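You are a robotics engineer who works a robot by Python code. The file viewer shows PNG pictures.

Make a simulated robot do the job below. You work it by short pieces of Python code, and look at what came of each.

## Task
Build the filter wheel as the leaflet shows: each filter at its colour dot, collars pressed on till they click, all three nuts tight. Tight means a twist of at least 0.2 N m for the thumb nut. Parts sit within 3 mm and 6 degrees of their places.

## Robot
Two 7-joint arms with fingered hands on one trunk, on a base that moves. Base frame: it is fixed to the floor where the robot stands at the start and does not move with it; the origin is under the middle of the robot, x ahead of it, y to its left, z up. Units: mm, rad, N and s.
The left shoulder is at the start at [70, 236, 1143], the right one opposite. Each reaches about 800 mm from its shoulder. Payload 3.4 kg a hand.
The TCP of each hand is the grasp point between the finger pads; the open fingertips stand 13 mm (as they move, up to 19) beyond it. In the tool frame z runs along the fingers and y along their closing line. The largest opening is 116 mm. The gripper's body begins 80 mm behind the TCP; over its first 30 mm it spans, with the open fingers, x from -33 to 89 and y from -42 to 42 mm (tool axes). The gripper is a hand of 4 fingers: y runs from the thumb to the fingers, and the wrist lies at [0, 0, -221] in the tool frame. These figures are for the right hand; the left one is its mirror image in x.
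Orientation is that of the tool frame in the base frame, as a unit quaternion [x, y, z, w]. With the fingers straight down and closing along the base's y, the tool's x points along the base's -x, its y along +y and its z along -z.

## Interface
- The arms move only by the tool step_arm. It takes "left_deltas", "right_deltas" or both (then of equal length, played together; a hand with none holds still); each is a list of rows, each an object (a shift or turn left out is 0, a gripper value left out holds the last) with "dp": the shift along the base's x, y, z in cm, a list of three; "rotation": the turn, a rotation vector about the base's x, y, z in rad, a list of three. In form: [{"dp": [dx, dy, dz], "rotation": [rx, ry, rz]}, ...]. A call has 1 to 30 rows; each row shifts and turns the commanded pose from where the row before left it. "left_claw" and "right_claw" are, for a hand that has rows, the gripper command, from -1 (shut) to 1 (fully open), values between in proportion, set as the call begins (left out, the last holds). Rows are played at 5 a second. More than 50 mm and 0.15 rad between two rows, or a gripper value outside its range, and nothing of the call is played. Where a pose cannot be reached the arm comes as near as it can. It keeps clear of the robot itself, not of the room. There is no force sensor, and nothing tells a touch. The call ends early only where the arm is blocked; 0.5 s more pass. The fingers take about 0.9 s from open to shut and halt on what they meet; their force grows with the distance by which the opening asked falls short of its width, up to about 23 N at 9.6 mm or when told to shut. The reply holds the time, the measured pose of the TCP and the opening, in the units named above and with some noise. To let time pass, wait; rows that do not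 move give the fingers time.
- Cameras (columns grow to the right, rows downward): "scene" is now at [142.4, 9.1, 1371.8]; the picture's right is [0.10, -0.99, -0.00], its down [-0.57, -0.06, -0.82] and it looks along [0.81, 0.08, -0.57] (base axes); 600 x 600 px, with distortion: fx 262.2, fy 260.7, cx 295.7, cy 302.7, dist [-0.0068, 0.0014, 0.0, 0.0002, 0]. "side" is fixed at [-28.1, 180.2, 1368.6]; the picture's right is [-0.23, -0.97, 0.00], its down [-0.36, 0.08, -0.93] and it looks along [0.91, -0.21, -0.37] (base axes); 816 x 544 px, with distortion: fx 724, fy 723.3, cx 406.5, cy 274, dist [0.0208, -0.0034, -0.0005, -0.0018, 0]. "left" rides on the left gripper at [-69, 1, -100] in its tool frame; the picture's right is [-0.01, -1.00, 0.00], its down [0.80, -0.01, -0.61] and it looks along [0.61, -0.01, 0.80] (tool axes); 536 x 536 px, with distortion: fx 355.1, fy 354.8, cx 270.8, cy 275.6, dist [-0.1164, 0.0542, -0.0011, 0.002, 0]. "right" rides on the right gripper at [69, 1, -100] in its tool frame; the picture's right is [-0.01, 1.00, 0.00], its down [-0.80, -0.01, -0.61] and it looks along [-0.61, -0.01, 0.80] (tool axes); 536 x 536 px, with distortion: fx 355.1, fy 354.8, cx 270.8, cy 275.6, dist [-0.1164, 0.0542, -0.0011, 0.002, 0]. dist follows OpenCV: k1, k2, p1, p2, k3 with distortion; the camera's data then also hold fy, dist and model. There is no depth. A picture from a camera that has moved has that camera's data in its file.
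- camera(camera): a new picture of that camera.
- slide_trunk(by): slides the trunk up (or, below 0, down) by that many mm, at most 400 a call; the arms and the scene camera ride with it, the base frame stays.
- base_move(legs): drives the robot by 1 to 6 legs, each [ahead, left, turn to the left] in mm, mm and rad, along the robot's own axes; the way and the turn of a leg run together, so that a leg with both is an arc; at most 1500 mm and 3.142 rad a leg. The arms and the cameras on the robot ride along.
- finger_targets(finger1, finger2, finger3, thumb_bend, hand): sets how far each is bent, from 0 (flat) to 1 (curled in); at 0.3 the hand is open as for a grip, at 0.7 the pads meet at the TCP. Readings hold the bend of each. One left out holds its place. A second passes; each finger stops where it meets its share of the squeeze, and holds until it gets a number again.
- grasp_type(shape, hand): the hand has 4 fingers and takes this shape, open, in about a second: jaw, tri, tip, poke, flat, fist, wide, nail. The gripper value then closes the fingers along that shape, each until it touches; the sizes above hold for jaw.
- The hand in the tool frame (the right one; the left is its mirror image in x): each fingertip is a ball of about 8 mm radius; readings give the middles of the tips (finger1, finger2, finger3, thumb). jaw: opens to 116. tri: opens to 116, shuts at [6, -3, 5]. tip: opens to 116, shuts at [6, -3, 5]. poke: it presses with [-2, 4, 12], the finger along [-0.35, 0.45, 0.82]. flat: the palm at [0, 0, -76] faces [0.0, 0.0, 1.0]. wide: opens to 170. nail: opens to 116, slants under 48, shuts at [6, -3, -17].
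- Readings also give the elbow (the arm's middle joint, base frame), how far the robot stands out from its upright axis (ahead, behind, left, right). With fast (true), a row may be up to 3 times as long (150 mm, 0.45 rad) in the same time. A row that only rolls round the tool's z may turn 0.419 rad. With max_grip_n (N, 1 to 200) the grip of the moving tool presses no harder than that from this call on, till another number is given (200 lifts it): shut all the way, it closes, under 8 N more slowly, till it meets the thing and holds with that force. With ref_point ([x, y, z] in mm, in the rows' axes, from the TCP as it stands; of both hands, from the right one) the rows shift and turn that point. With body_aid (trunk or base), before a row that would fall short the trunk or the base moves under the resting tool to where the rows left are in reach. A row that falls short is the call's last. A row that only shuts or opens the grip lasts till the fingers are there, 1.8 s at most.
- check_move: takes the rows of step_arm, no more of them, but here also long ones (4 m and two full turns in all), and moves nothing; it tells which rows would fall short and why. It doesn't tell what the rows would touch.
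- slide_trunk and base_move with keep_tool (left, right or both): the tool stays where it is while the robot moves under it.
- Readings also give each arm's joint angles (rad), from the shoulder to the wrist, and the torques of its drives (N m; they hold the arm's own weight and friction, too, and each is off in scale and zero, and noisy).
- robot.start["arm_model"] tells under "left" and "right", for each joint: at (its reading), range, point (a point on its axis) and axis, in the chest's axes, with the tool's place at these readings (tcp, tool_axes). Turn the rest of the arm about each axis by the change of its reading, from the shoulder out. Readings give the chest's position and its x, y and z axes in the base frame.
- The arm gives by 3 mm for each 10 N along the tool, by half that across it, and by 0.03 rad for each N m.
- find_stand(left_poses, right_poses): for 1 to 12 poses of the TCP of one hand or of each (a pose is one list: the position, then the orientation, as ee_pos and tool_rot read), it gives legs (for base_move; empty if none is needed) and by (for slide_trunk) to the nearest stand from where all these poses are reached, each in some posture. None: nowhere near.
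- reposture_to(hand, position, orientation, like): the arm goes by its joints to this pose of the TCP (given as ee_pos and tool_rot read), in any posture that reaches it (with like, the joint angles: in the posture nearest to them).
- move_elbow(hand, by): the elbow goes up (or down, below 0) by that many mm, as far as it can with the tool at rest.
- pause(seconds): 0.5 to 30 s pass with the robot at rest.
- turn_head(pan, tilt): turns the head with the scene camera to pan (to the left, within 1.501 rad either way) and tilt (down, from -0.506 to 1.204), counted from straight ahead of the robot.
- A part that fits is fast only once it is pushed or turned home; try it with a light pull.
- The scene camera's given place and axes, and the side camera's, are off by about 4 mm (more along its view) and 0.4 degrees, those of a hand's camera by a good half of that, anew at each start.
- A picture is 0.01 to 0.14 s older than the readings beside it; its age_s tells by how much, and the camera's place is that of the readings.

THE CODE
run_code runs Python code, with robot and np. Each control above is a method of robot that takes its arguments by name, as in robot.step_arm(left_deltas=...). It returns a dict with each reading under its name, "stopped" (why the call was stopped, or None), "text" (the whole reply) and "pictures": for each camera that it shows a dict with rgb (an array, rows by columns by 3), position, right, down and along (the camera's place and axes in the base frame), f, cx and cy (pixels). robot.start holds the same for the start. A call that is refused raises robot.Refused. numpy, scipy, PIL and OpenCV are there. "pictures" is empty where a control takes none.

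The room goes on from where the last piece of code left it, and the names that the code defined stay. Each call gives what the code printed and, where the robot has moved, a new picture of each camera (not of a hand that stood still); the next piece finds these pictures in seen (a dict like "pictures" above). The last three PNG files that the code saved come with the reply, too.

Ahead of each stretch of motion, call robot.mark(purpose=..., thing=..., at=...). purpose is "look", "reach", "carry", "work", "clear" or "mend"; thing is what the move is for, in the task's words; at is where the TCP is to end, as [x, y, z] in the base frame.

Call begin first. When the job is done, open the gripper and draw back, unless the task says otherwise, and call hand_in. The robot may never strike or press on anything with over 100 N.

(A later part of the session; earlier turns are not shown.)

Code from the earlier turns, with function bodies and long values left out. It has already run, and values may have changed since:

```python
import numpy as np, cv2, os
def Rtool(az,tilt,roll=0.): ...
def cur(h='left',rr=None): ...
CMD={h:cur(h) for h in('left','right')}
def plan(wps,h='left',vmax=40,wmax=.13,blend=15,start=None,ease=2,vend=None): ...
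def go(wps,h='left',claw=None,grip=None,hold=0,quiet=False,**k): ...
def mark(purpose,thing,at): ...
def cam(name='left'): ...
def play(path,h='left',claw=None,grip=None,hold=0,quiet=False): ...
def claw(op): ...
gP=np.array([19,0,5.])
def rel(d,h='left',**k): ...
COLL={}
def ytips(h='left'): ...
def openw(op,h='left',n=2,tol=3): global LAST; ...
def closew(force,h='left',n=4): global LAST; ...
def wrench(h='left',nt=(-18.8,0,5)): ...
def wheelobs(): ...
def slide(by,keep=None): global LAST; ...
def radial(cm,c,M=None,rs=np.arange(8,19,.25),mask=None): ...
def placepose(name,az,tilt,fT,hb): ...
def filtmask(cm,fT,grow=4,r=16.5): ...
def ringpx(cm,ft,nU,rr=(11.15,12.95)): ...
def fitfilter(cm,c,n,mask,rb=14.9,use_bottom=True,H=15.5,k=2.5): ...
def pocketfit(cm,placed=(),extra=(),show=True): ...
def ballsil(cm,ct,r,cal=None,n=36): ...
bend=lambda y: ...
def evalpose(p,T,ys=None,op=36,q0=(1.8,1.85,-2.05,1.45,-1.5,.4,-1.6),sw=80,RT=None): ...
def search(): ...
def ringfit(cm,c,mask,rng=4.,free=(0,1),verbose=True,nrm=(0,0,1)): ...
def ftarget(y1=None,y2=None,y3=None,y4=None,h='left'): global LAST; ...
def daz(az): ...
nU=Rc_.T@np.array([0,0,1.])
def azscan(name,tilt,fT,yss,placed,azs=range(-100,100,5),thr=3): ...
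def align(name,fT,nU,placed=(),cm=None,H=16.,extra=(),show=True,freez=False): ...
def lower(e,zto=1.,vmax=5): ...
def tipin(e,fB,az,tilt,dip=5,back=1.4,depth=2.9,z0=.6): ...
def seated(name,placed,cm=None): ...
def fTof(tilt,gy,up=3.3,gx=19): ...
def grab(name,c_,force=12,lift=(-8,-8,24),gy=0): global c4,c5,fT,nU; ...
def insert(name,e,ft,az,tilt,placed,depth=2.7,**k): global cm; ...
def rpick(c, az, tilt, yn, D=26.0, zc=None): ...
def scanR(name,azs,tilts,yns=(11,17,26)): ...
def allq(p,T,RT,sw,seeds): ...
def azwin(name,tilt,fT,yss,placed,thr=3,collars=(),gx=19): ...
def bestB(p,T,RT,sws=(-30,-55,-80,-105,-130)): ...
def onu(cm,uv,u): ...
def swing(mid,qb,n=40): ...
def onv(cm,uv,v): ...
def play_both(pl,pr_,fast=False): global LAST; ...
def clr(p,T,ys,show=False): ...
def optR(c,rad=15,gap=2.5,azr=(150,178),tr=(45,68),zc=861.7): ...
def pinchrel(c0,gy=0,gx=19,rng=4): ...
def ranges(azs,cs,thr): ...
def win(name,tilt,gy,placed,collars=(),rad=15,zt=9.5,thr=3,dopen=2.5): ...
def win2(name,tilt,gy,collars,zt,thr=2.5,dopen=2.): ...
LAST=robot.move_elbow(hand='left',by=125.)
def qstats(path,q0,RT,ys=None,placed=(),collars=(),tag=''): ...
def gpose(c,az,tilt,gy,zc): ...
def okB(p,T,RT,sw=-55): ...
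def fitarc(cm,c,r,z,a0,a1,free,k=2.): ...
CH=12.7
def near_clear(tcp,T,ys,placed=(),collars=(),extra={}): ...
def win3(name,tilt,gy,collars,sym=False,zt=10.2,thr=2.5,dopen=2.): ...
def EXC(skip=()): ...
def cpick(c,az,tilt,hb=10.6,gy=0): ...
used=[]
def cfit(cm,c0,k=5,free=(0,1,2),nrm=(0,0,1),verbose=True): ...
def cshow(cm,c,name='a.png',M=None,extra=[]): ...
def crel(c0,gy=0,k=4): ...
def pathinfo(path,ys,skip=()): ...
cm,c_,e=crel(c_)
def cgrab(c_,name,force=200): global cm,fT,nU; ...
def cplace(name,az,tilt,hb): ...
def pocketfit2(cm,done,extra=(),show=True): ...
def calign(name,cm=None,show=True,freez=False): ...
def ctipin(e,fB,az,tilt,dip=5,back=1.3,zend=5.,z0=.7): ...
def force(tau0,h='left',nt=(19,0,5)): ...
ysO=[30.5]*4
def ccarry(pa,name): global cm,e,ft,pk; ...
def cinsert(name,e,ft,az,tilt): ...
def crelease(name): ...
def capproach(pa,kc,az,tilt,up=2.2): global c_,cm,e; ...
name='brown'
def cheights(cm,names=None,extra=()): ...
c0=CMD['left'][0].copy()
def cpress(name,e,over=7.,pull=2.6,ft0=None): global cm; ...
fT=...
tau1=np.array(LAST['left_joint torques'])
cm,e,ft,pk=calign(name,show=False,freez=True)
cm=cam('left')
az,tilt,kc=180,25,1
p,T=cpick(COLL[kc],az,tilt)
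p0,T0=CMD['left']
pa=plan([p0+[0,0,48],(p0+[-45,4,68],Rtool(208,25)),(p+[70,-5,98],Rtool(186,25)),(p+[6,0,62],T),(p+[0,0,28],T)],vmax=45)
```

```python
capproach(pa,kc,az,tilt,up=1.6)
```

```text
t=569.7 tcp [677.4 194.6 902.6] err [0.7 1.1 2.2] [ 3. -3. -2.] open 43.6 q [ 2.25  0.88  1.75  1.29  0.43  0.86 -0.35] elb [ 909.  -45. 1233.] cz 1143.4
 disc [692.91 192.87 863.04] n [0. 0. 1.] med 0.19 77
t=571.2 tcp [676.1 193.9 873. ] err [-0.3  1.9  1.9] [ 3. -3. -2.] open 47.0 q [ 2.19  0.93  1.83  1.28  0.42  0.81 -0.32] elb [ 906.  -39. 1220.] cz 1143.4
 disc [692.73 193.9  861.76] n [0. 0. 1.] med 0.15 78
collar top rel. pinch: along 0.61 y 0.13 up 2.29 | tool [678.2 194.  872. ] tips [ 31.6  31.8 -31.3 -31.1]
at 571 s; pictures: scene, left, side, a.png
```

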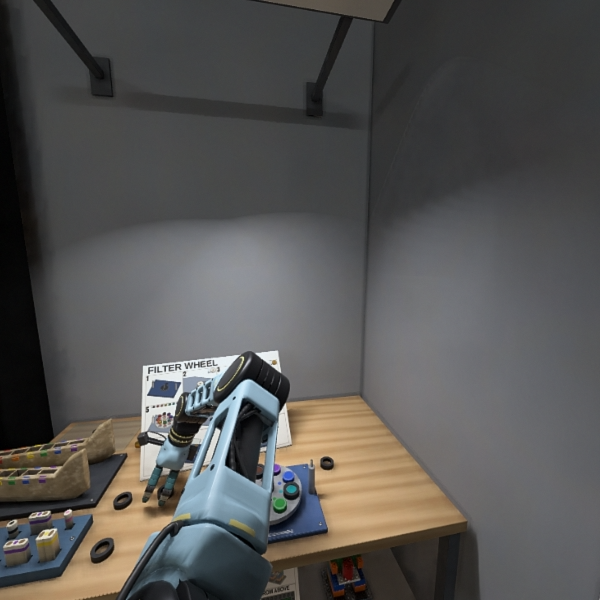

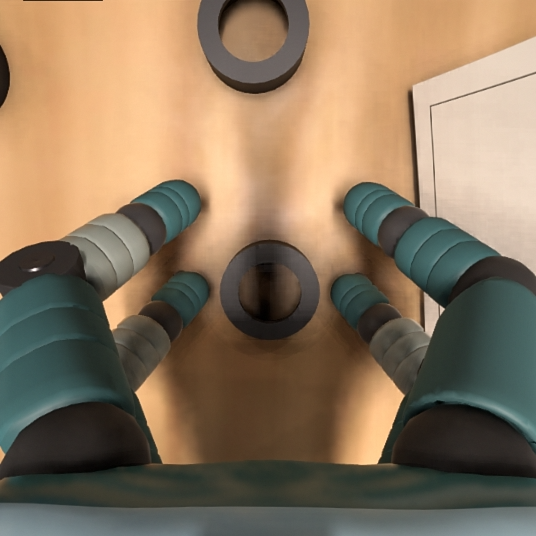

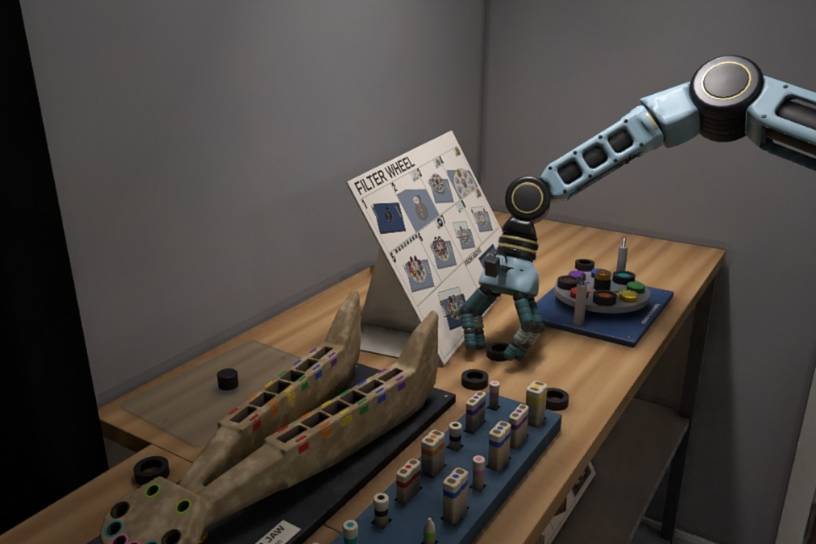

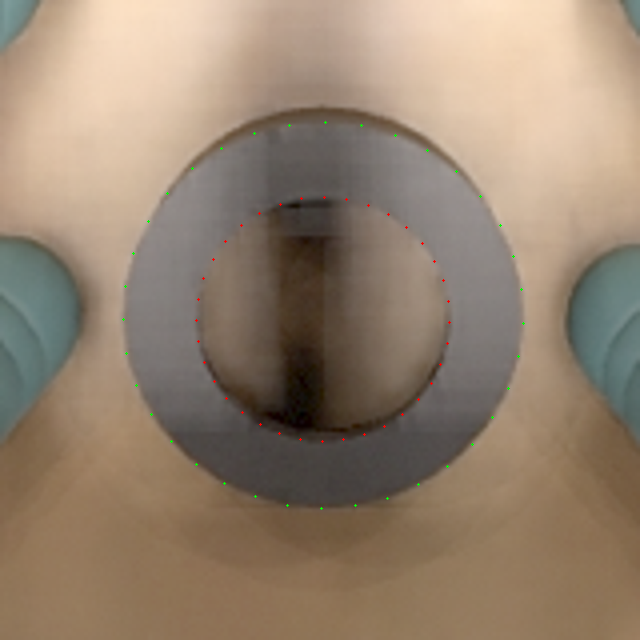

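```python
rel([0,0,1.3],quiet=True);cm,c_,e=crel(c_)
name='green';cgrab(c_,name);used.append(kc)
az=187;p,T=cplace(name,az,tilt,20);p0,T0=CMD['left']
pa=plan([p0+[0,-3,45],(p0+[60,-35,110],Rtool(182,tilt)),(p+[-55,18,56],Rtool(186,tilt)),(p+[0,0,22],T),(p,T)],vmax=42)
ysG=np.abs(ytips());pathinfo(pa,ysG);print([(a+b@fT).round() for a,b in pa])
```

```text
disc [692.31 192.67 862.83] n [0. 0. 1.] med 0.14 77
collar top rel. pinch: along 0.14 y 0.29 up 1.35 | tool [677.3 192.9 874. ] tips [ 31.6  31.8 -31.3 -31.1]
closed [  6.3  22.8 -23.1  -3.3] 577.5
 disc [692.56 193.2  862.63] n [0. 0. 1.] med 0.18 67
collar top rel. pinch: along -0.25 y -0.27 up 0.65 | tool [677.1 192.9 874.5] tips [  6.3  22.8 -23.1  -3.3]
[18.96 -0.27  4.31] [-0.42 -0.   -0.91]
near [34.6, 41.2, 66.2, 86.8, 74.9, 56.0, 28.9, 21.9, 34.9, 51.5, 29.8, 17.8, 13.6]
obs [21, 29, 49, 75, 72, 53, 26, 19, 35, 56, 78, 59, 53]
 n 13 jm 0.44(q2) err 0.2 arm 111 q [2.07 0.05 2.   1.74 0.61 1.1  0.13] elbow [1071. -201. 1262.]
[array([692., 192., 861.]), array([692., 191., 875.]), array([695., 188., 906.]), array([718., 176., 934.]), array([742., 163., 960.]), array([772., 148., 971.]), array([806., 131., 972.]), array([840., 115., 973.]), array([874.,  98., 974.]), array([908.,  82., 972.]), array([939.,  72., 954.]), array([960.,  65., 933.]), array([960.,  65., 920.])]
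at 578 s; pictures: scene, left, side, a.png
```

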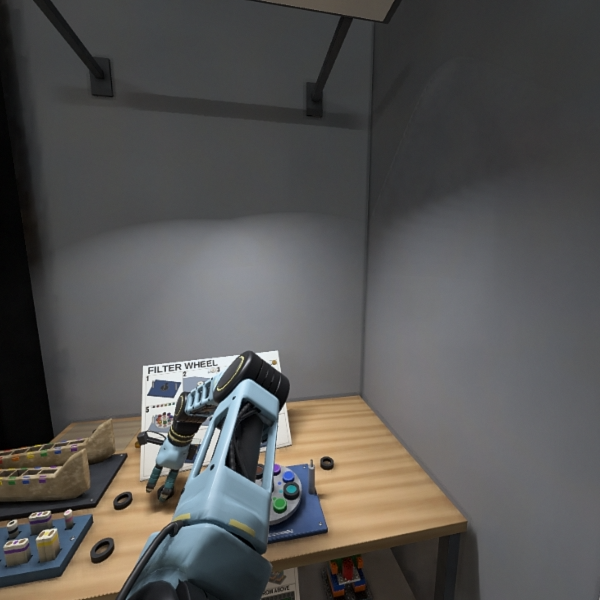

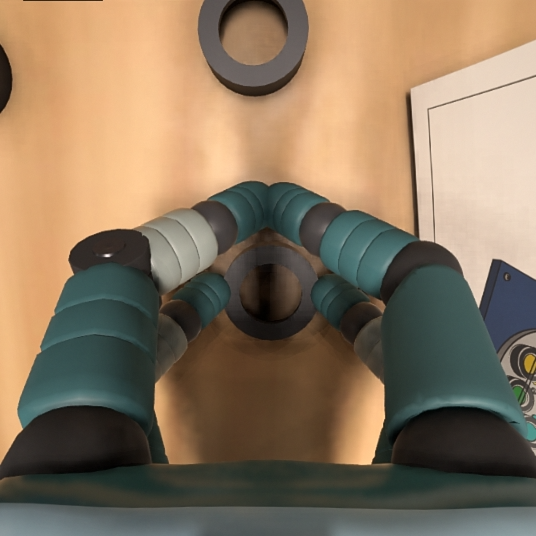

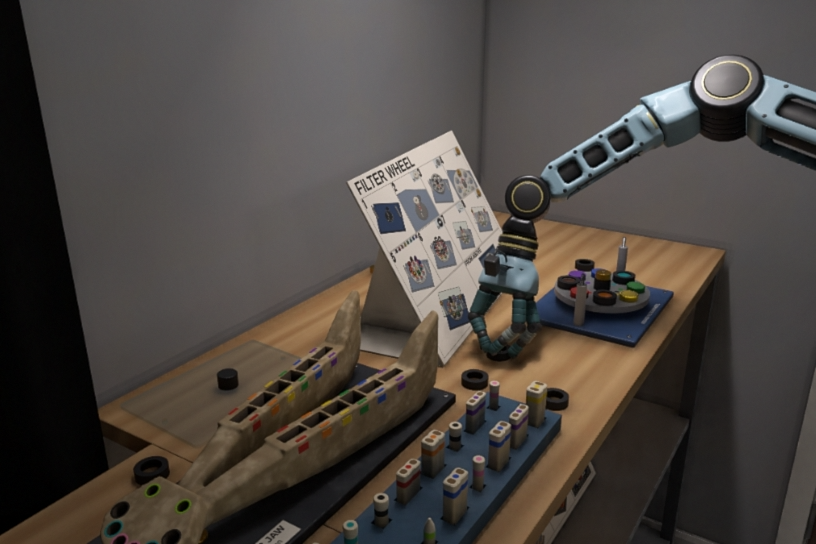

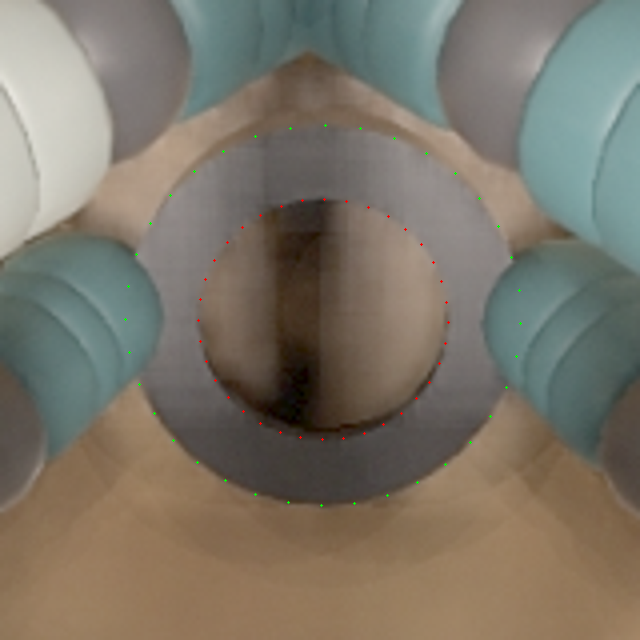

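```python
mark('mend','collar',CMD['left'][0]+[0,0,-1])
rel([0,0,-1.0],quiet=True,claw=claw(42),hold=1);cm,c_,e=crel(c_)
```

```text
disc [692.75 193.08 862.78] n [0. 0. 1.] med 0.16 77
collar top rel. pinch: along 0.03 y -0.07 up 1.7 | tool [677.6 193.  873.6] tips [ 28.7  29.6 -29.9 -28.6]
at 579 s; pictures: scene, left, side
```

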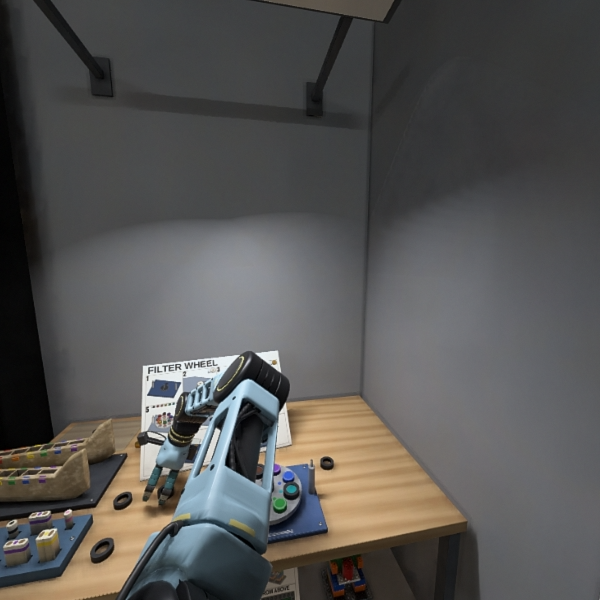

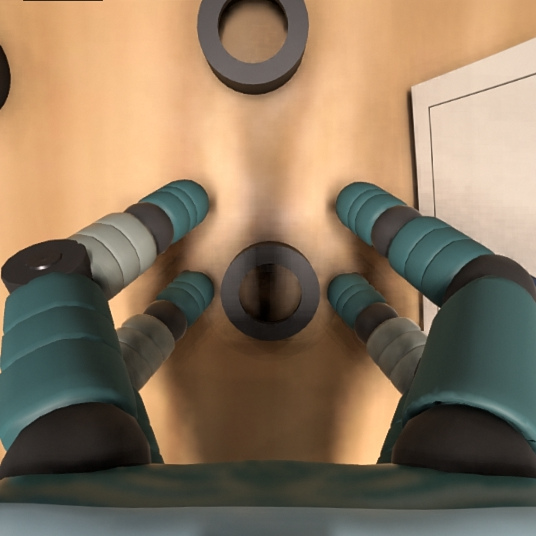

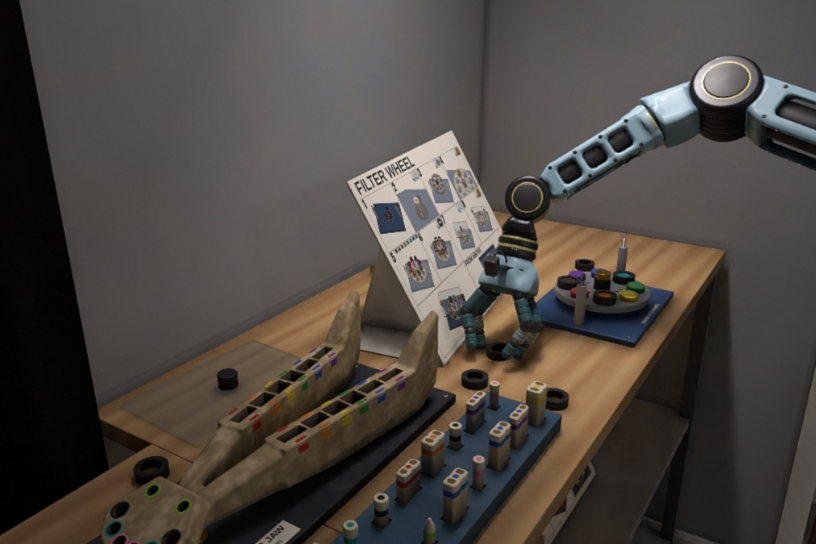

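```python
cgrab(c_,name)
up_=(fT-np.array([19,fT[1],5]))@nU;print(up_)
p,T=cplace(name,az,tilt,20);p0,T0=CMD['left']
pa=plan([p0+[0,-3,45],(p0+[60,-35,112],Rtool(182,tilt)),(p+[-55,14,58],Rtool(186,tilt)),(p+[0,0,22],T),(p,T)],vmax=42)
if up_>1.3: ccarry(pa,name)
```

```text
closed [  5.9  23.8 -23.7  -2.7] 584.7
 disc [693.01 192.49 862.89] n [0. 0. 1.] med 0.14 71
collar top rel. pinch: along -0.22 y 0.47 up 1.51 | tool [677.6 192.9 873.9] tips [  5.9  23.8 -23.7  -2.7]
[18.57  0.47  3.53] [-0.42 -0.   -0.91]
1.5125441651472187
t=588.0 tcp [944.9  64.1 927.8] err [-0.2  0.5 -2.7] [ 7.  3. -5.] open 7.4 q [2.07 0.06 2.01 1.74 0.6  1.08 0.14] elb [1070. -199. 1265.] cz 1143.6
 wheel [941.04 118.52 888.17 -90.59   0.     0.  ] med 0.14 n 69
top in tool [18.64  0.4   3.5 ] [19.46  0.4   4.46] px [268.59 294.69] axis [ 0.01 -0.01  1.  ] bottom rel. wheel [ 0.96  0.18 18.58] tool [947.7  65.2 930.5] cmd [945.1  63.6 930.5]
t=590.1 tcp [944.2  64.4 922.6] err [-0.2  1.  -0.7] [ 8. -2. -2.] open 7.4 q [2.06 0.06 2.02 1.74 0.61 1.06 0.13] elb [1073. -199. 1260.] cz 1143.6
 wheel [940.5  117.64 886.83 -90.66   0.     0.  ] med 0.14 n 67
top in tool [18.63  0.41  3.5 ] [19.37  0.41  4.38] px [268.55 294.67] axis [ 0.01 -0.    1.  ] bottom rel. wheel [ 0.15 -0.57 12.59] tool [946.2  63.5 923.2] cmd [944.4  63.5 923.3]
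at 590 s; pictures: scene, left, side, a.png
```

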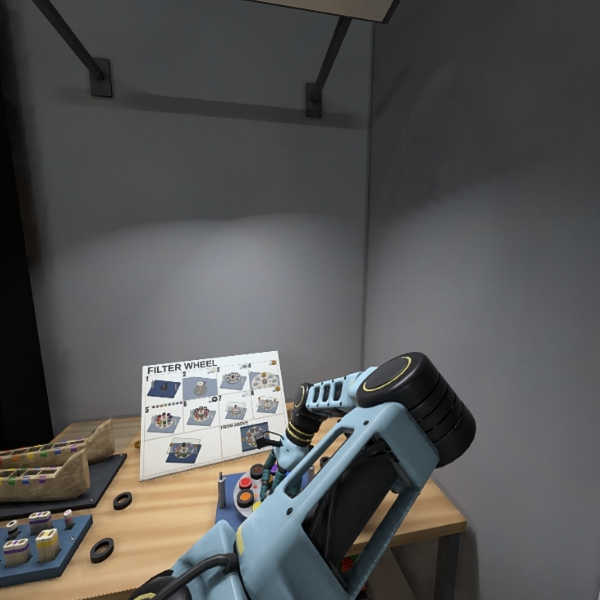

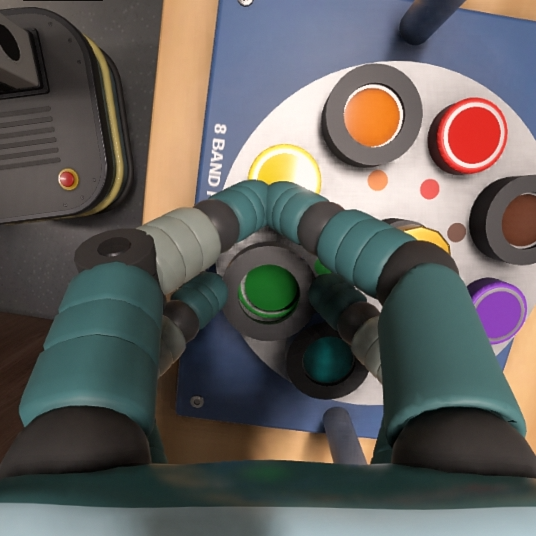

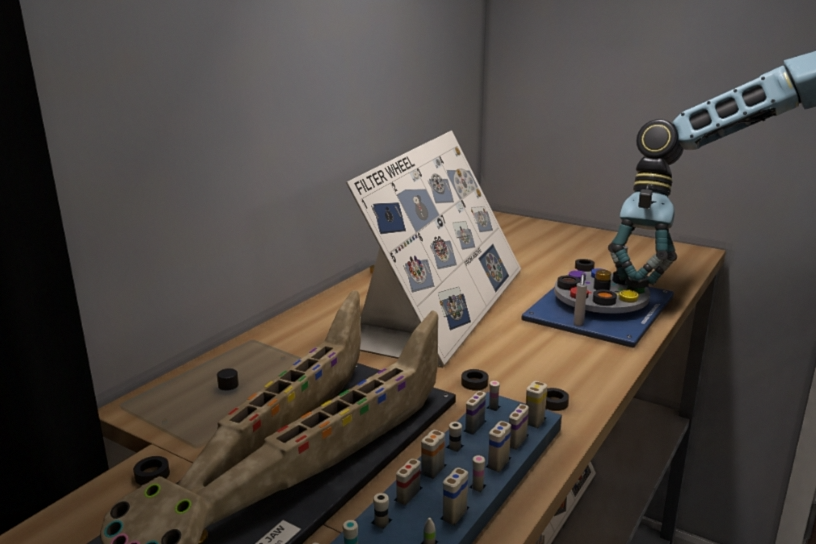

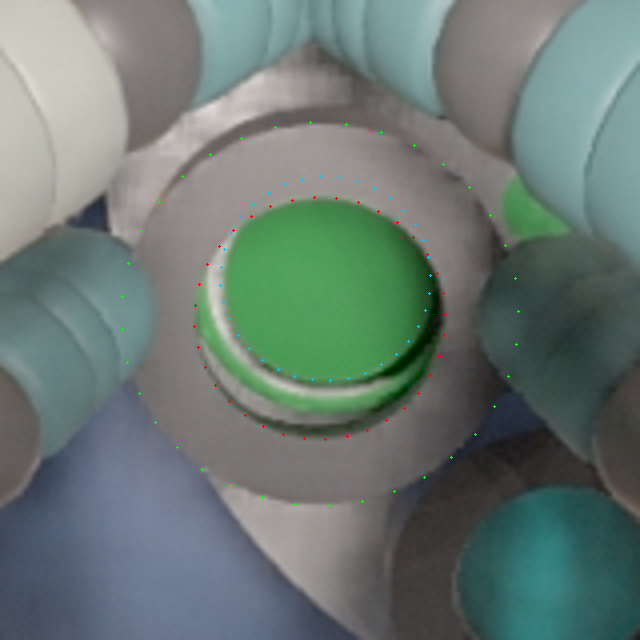

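```python
fT=np.array([19.3,.41,4.3]);cm,e,ft,pk=calign(name,cm=cm)
def cinsert(name,e,ft,az,tilt,pull=4.):
    play(ctipin(e,ft-CH*nU,az,tilt),hold=1);cm,e,ft,pk=calign(name,freez=True);print(wrench(nt=gP),ytips())
    if e[2]<7 and np.linalg.norm(e[:2])<1.2: return cpress(name,e,pull=pull,ft0=ft)
    return e,ft
e,ft=cinsert(name,e,ft,az,tilt)
```

```text
wheel [940.5  117.64 886.83 -90.66   0.     0.  ] med 0.14 n 67
top in tool [19.31  0.41  4.3 ] [19.37  0.41  4.38] px [268.55 294.67] axis [ 0.01 -0.    1.  ] bottom rel. wheel [ 0.42 -0.53 11.58] tool [946.2  63.5 923.2] cmd [944.4  63.5 923.3]
t=594.7 tcp [945.   62.9 917.1] err [ 1.1 -1.1  0.4] [ 4. -6. -1.] open 7.3 q [2.05 0.07 2.03 1.74 0.62 1.06 0.13] elb [1072. -195. 1258.] cz 1143.6
 wheel [940.68 117.31 887.75 -90.59   0.     0.  ] med 0.13 n 70
top in tool [19.73  0.31  4.91] [19.73  0.31  4.91] px [268.82 294.47] axis [0. 0. 1.] bottom rel. wheel [ 0.91 -0.37  5.06] tool [946.7  63.4 918.2] cmd [944.   64.  916.7]
[-1.57 -0.31 -0.07] [  5.9  23.8 -22.3  -2.7]
pressed: e [ 0.39  0.14 -0.44] ft [18.22  0.27  2.77] slip 2.57 [-0.1 -1.9 -9. ] [  5.9  23.8 -22.4  -2.7]
pulled: e [ 0.17  0.02 -0.36] ft [19.33  0.53  5.11] [-0.2  1.4  4.6] [  5.9  23.8 -21.9  -2.7]
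at 599 s; pictures: scene, left, side, a.png
```

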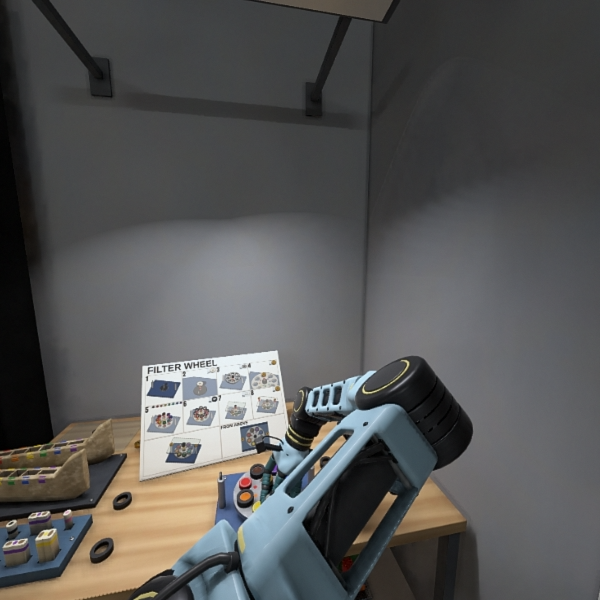

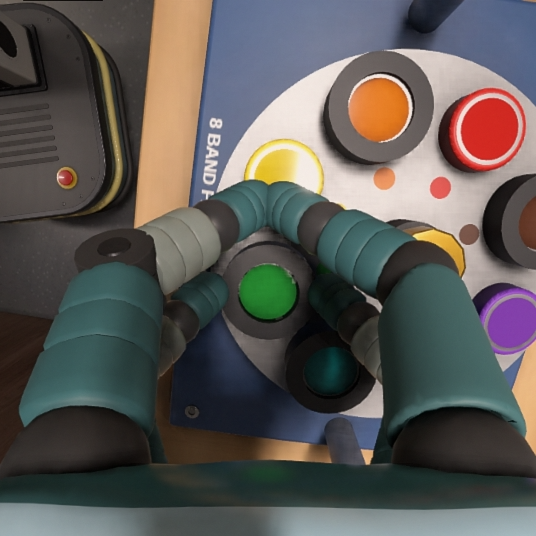

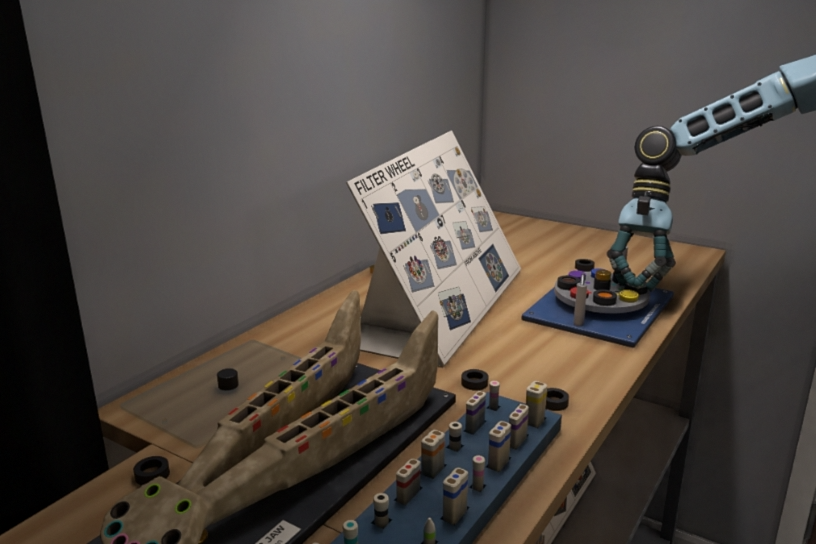

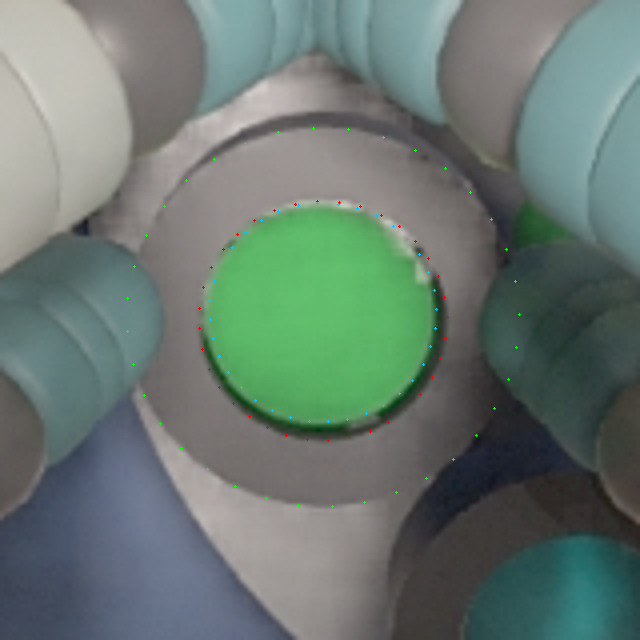

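```python
crelease(name);cm=cam('left');cheights(cm)
az,tilt,kc=172,25,3
p,T=cpick(COLL[kc],az,tilt);p0,T0=CMD['left']
pa=plan([p0+[0,0,42],(p0+[-70,-12,58],Rtool(184,25)),(p+[110,-12,90],Rtool(175,25)),(p+[14,0,60],T),(p+[0,0,28],T)],vmax=48)
q=pathinfo(pa,ysO)
```

```text
open 0 [ 28.5  30.2 -29.8 -28.3] 600.0
 wheel [939.87 117.25 887.1  -90.46   0.     0.  ] med 0.14 n 101
{'orange': array([-0.09,  0.02, -0.14]), 'teal': array([ 0.31,  0.12, -0.35]), 'green': array([ 0.14, -0.03, -0.34])}
near [2.6, 5.3, 21.7, 42.5, 31.2, 25.2, 48.5, 81.8, 90.8, 60.8, 34.7, 20.3]
obs [45, 53, 70, 42, 32, 23, 45, 79, 99, 54, 24, 23]
 n 12 jm 0.27(q1) err 0.4 arm 125 q [ 2.69  0.76  1.42  1.85  0.4   0.41 -0.79] elbow [ 866.  -75. 1306.]
at 600 s; pictures: scene, left, side
```

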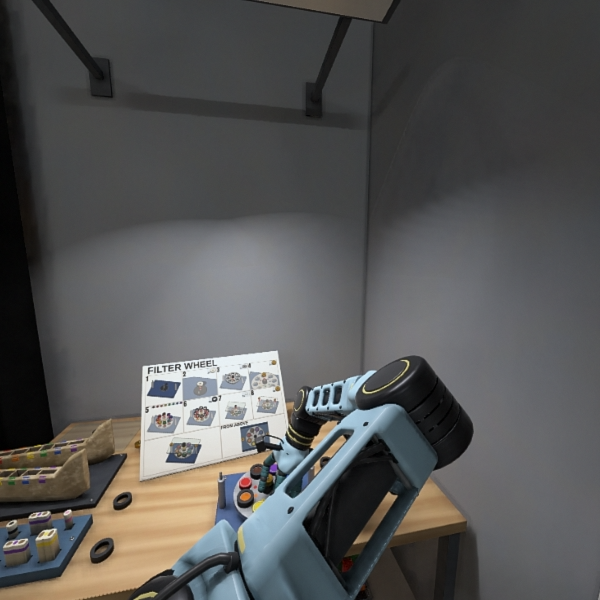

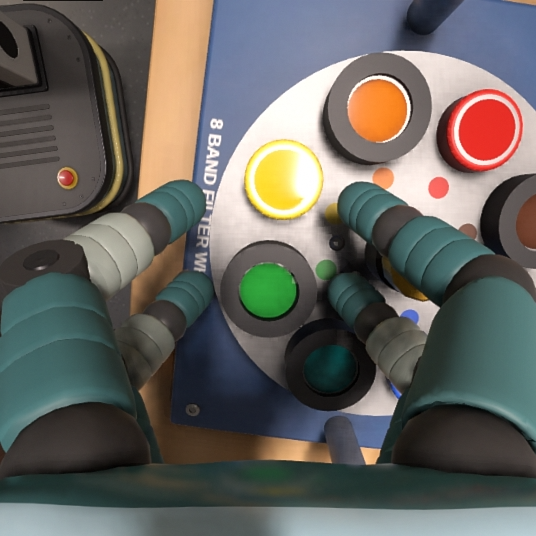

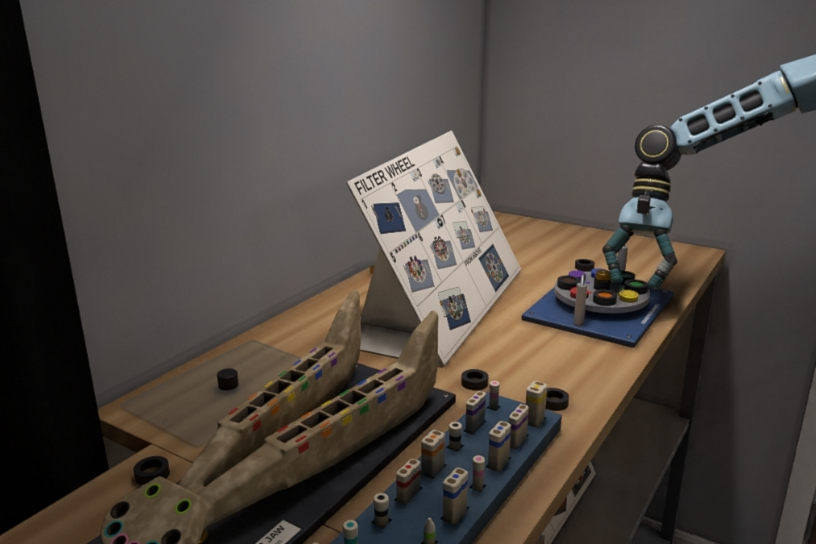

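```python
capproach(pa,kc,az,tilt,up=1.8)
```

```text
t=602.7 tcp [591.1  74.2 903.1] err [-1.1 -0.5  2.7] [-3. -9. -0.] open 42.7 q [ 2.71  0.76  1.41  1.86  0.39  0.41 -0.79] elb [ 863.  -77. 1309.] cz 1144.3
 disc [608.13  71.92 862.  ] n [0. 0. 1.] med 0.15 78
t=604.1 tcp [592.7  74.9 873.1] err [-0.3  0.4  2.5] [-1. -2.  1.] open 46.1 q [ 2.69  0.84  1.46  1.83  0.4   0.34 -0.77] elb [ 860.  -64. 1293.] cz 1144.3
 disc [608.29  72.51 862.7 ] n [0. 0. 1.] med 0.14 79
collar top rel. pinch: along 0.72 y 1.42 up 2.08 | tool [594.2  75.9 873.1] tips [ 30.9  31.2 -31.4 -30.8]
at 604 s; pictures: scene, left, side, a.png
```

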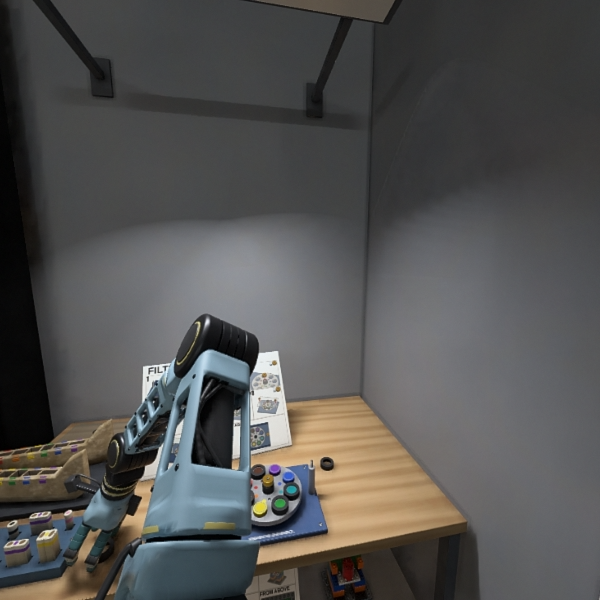

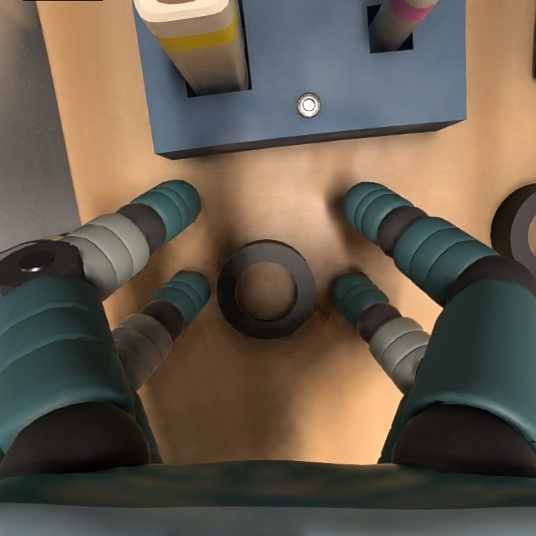

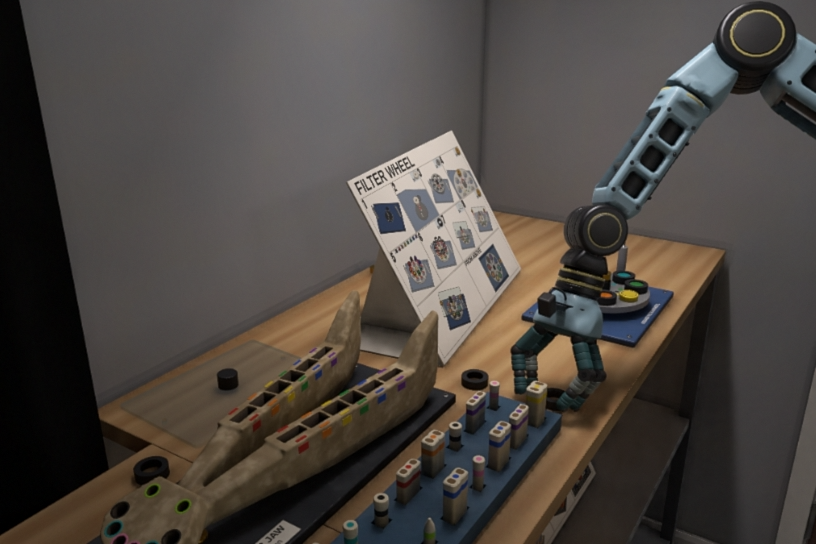

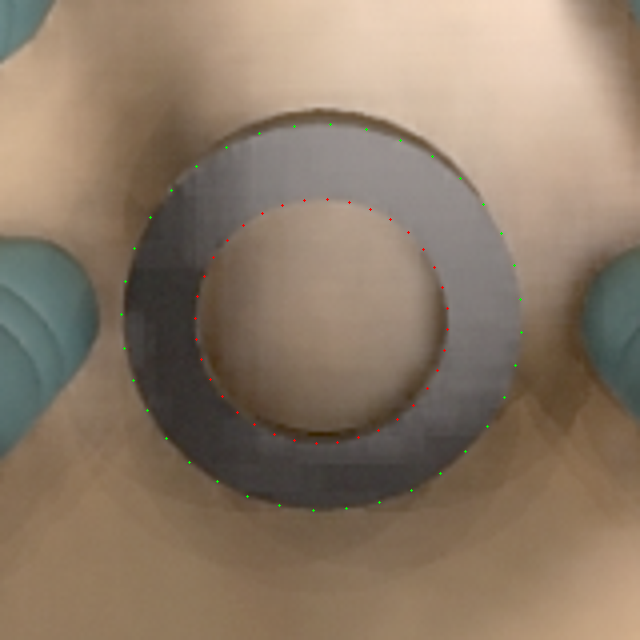

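```python
name='purple';cgrab(c_,name,force=12);used.append(kc)
up_=(fT-np.array([19,fT[1],5]))@nU;print(up_)
az=172;p,T=cplace(name,az,tilt,20);p0,T0=CMD['left']
pa=plan([p0+[3,0,45],(p0+[85,25,108],Rtool(172,tilt)),(p+[-70,-12,58],Rtool(172,tilt)),(p+[0,0,26],T),(p,T)],vmax=48)
ysG=np.abs(ytips());pathinfo(pa,ysG);print([(a+b@fT).round() for a,b in pa])
```

```text
closed [  7.   24.1 -24.7  -4. ] 609.9
 disc [608.86  73.9  862.99] n [0. 0. 1.] med 0.14 71
collar top rel. pinch: along 0.2 y -0.13 up 2.56 | tool [594.   75.8 872.9] tips [  7.   24.1 -24.7  -4. ]
[17.75 -0.13  2.76] [-0.42 -0.   -0.91]
2.5613197880936847
near [52.0, 61.6, 77.9, 99.0, 121.1, 91.7, 59.5, 27.1, 21.4, 50.1, 31.1, 17.7, 12.9]
obs [33, 28, 33, 71, 112, 89, 57, 24, 20, 49, 72, 58, 50]
 n 13 jm 0.27(q1) err 0.3 arm 139 q [ 2.    0.34  2.02  1.3   0.49  1.11 -0.02] elbow [1039. -128. 1237.]
[array([608.,  73., 861.]), array([609.,  73., 877.]), array([619.,  75., 911.]), array([653.,  85., 938.]), array([687.,  96., 963.]), array([728., 108., 970.]), array([770., 120., 972.]), array([813., 133., 974.]), array([855., 145., 976.]), array([897., 157., 975.]), array([937., 164., 958.]), array([962., 168., 936.]), array([963., 168., 919.])]
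at 610 s; pictures: scene, left, side, a.png
```

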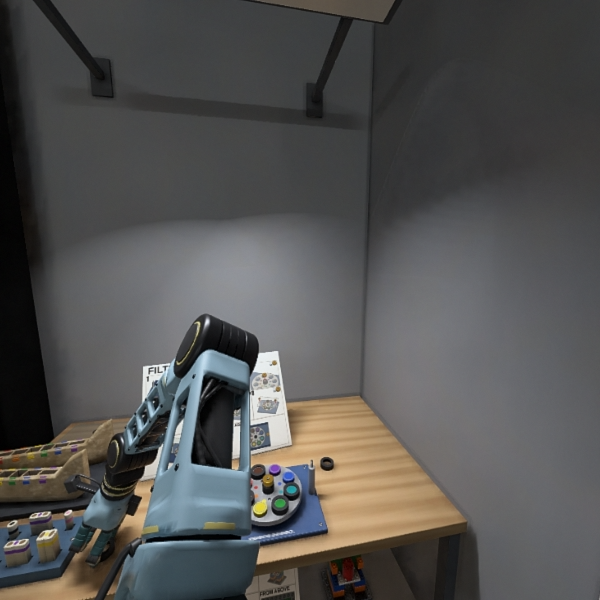

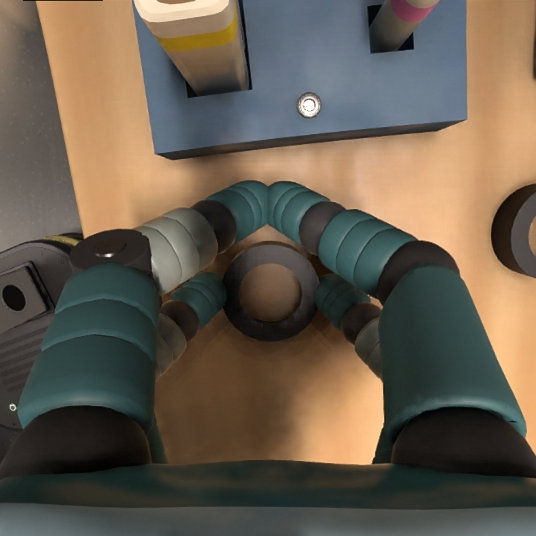

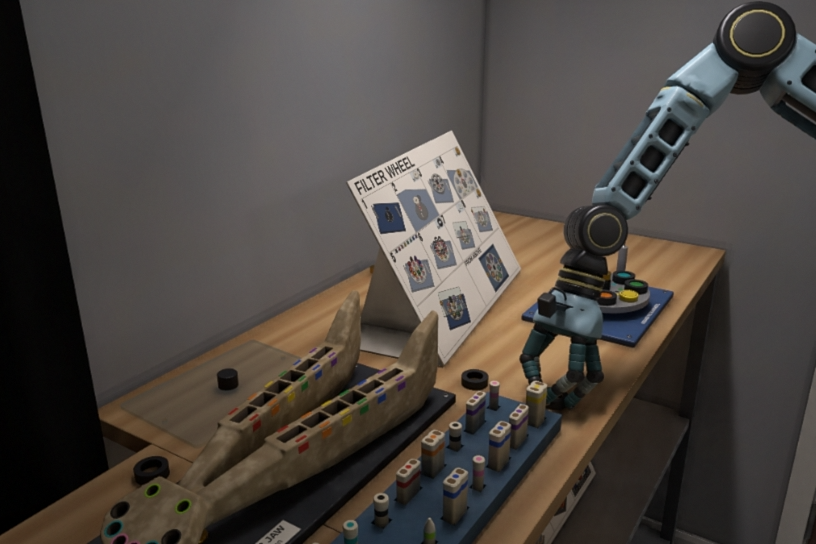

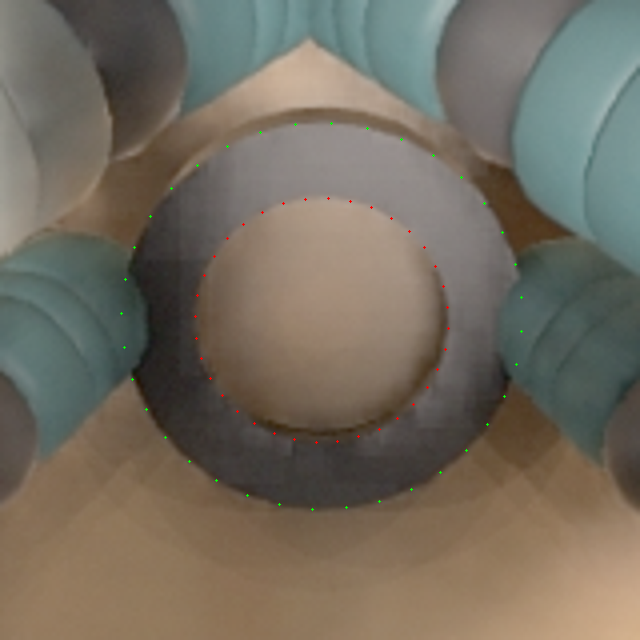

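```python
ccarry(pa,name)
```

```text
t=615.0 tcp [948.4 172.4 929.8] err [-0.1  2.   0.3] [ 4.  2. -0.] open 8.3 q [ 2.    0.34  2.01  1.31  0.5   1.1  -0.02] elb [1042. -130. 1239.] cz 1142.3
 wheel [939.06 117.71 887.31 -90.25   0.     0.  ] med 0.12 n 79
top in tool [17.78 -0.4   2.74] [17.52 -0.4   2.43] px [270.69 294.3 ] axis [ 0.01 -0.    1.  ] bottom rel. wheel [ 3.16  0.56 20.46] tool [949.1 171.6 930.5] cmd [948.4 170.4 929.5]
t=617.5 tcp [946.7 169.3 922.3] err [ 0.8 -0.6  2. ] [ 5. -2.  0.] open 8.3 q [ 2.    0.35  2.02  1.32  0.5   1.08 -0.02] elb [1043. -129. 1235.] cz 1142.3
 wheel [938.99 117.82 887.62 -90.31   0.     0.  ] med 0.13 n 77
top in tool [17.77 -0.41  2.75] [17.56 -0.41  2.51] px [270.73 294.26] axis [ 0.01 -0.    1.  ] bottom rel. wheel [ 1.73 -0.59 11.88] tool [947.7 170.5 922.2] cmd [945.9 169.9 920.3]
at 618 s; pictures: scene, left, side, a.png
```

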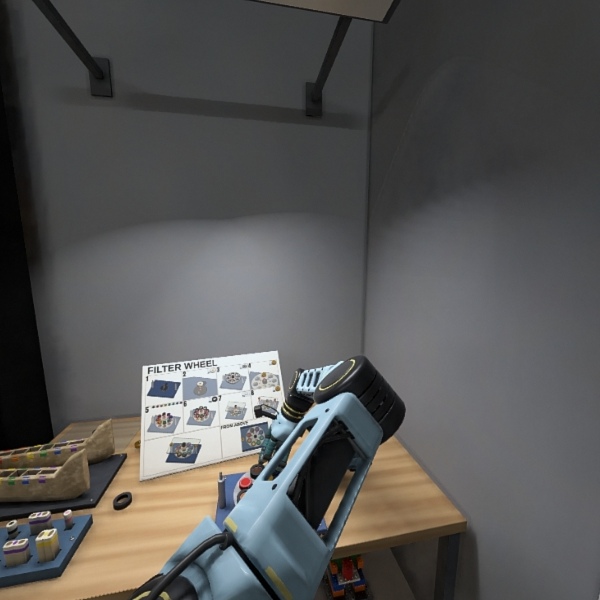

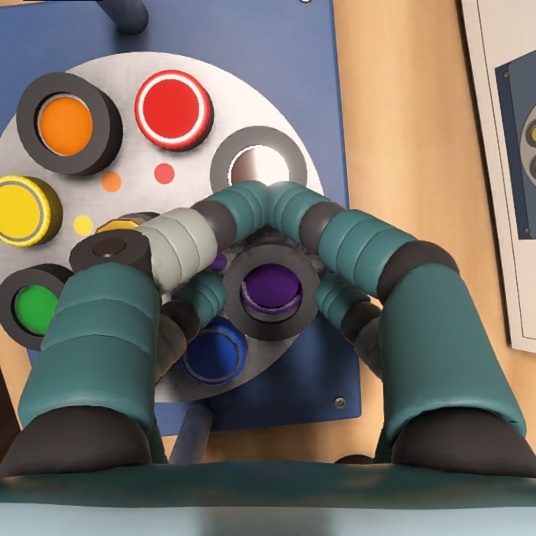

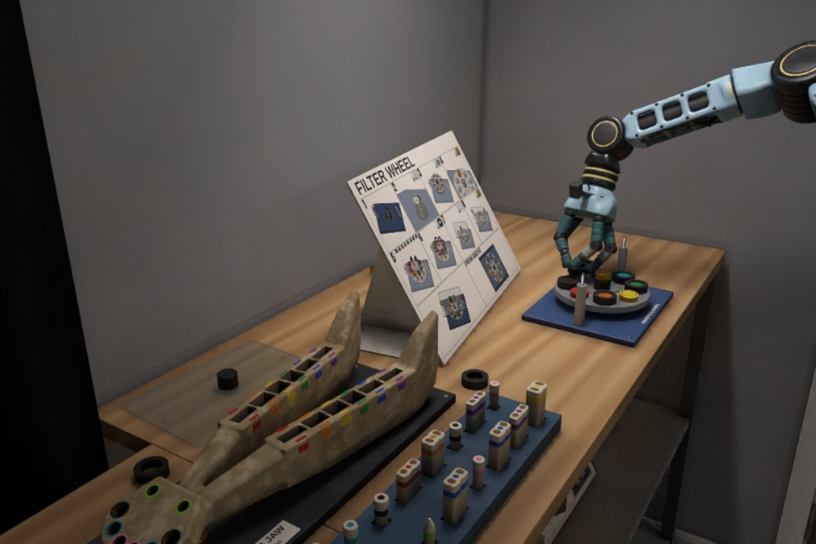

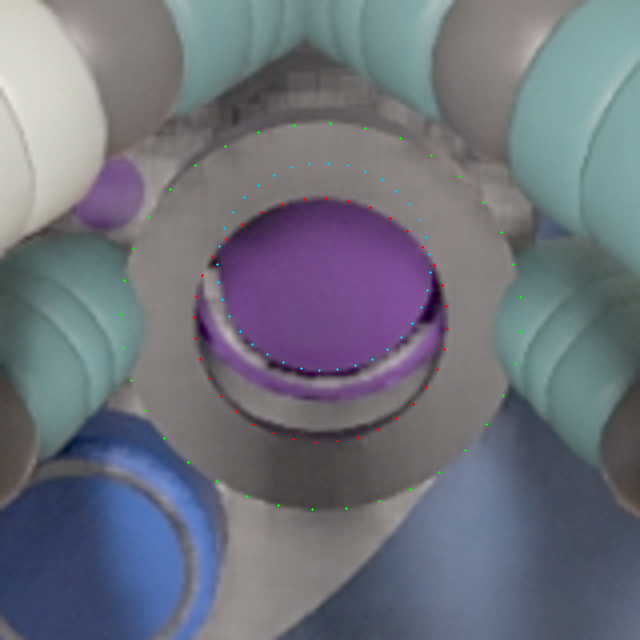

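```python
fT=np.array([17.56,-.41,2.51]);cm,e,ft,pk=calign(name,cm=cm,show=False)
play(ctipin(e*[.85,.85,1],ft-CH*nU,az,tilt),hold=1);cm,e,ft,pk=calign(name,freez=True);print(wrench(nt=gP),ytips())
if e[2]<7 and np.linalg.norm(e[:2])<1.2: e,ft=cpress(name,e,pull=3.5,ft0=ft)
```

```text
t=622.1 tcp [944.4 169.8 913.9] err [-0.1 -0.6  0.7] [ 2. -0. -2.] open 8.3 q [ 1.98  0.35  2.03  1.32  0.51  1.07 -0.03] elb [1040. -124. 1228.] cz 1142.3
 wheel [939.65 117.49 887.62 -90.29   0.     0.  ] med 0.14 n 78
top in tool [17.42 -0.41  2.33] [17.42 -0.41  2.33] px [270.72 294.28] axis [ 0.01 -0.    1.  ] bottom rel. wheel [-0.67 -0.48  5.03] tool [946.1 170.3 914.9] cmd [944.5 170.4 913.2]
[-2.34  0.09 -0.07] [  7.   24.1 -24.7  -4. ]
pressed: e [ 0.22 -0.03 -0.29] ft [17.7 -1.6  2. ] slip 0.18 [  2.3   0.2 -15.6] [  7.   22.3 -25.4  -4. ]
pulled: e [ 0.   -0.04  0.09] ft [18.32 -0.41  3.18] [-1.4  0.5  6. ] [  7.   23.9 -24.4  -4. ]
at 626 s; pictures: scene, left, side, a.png
```

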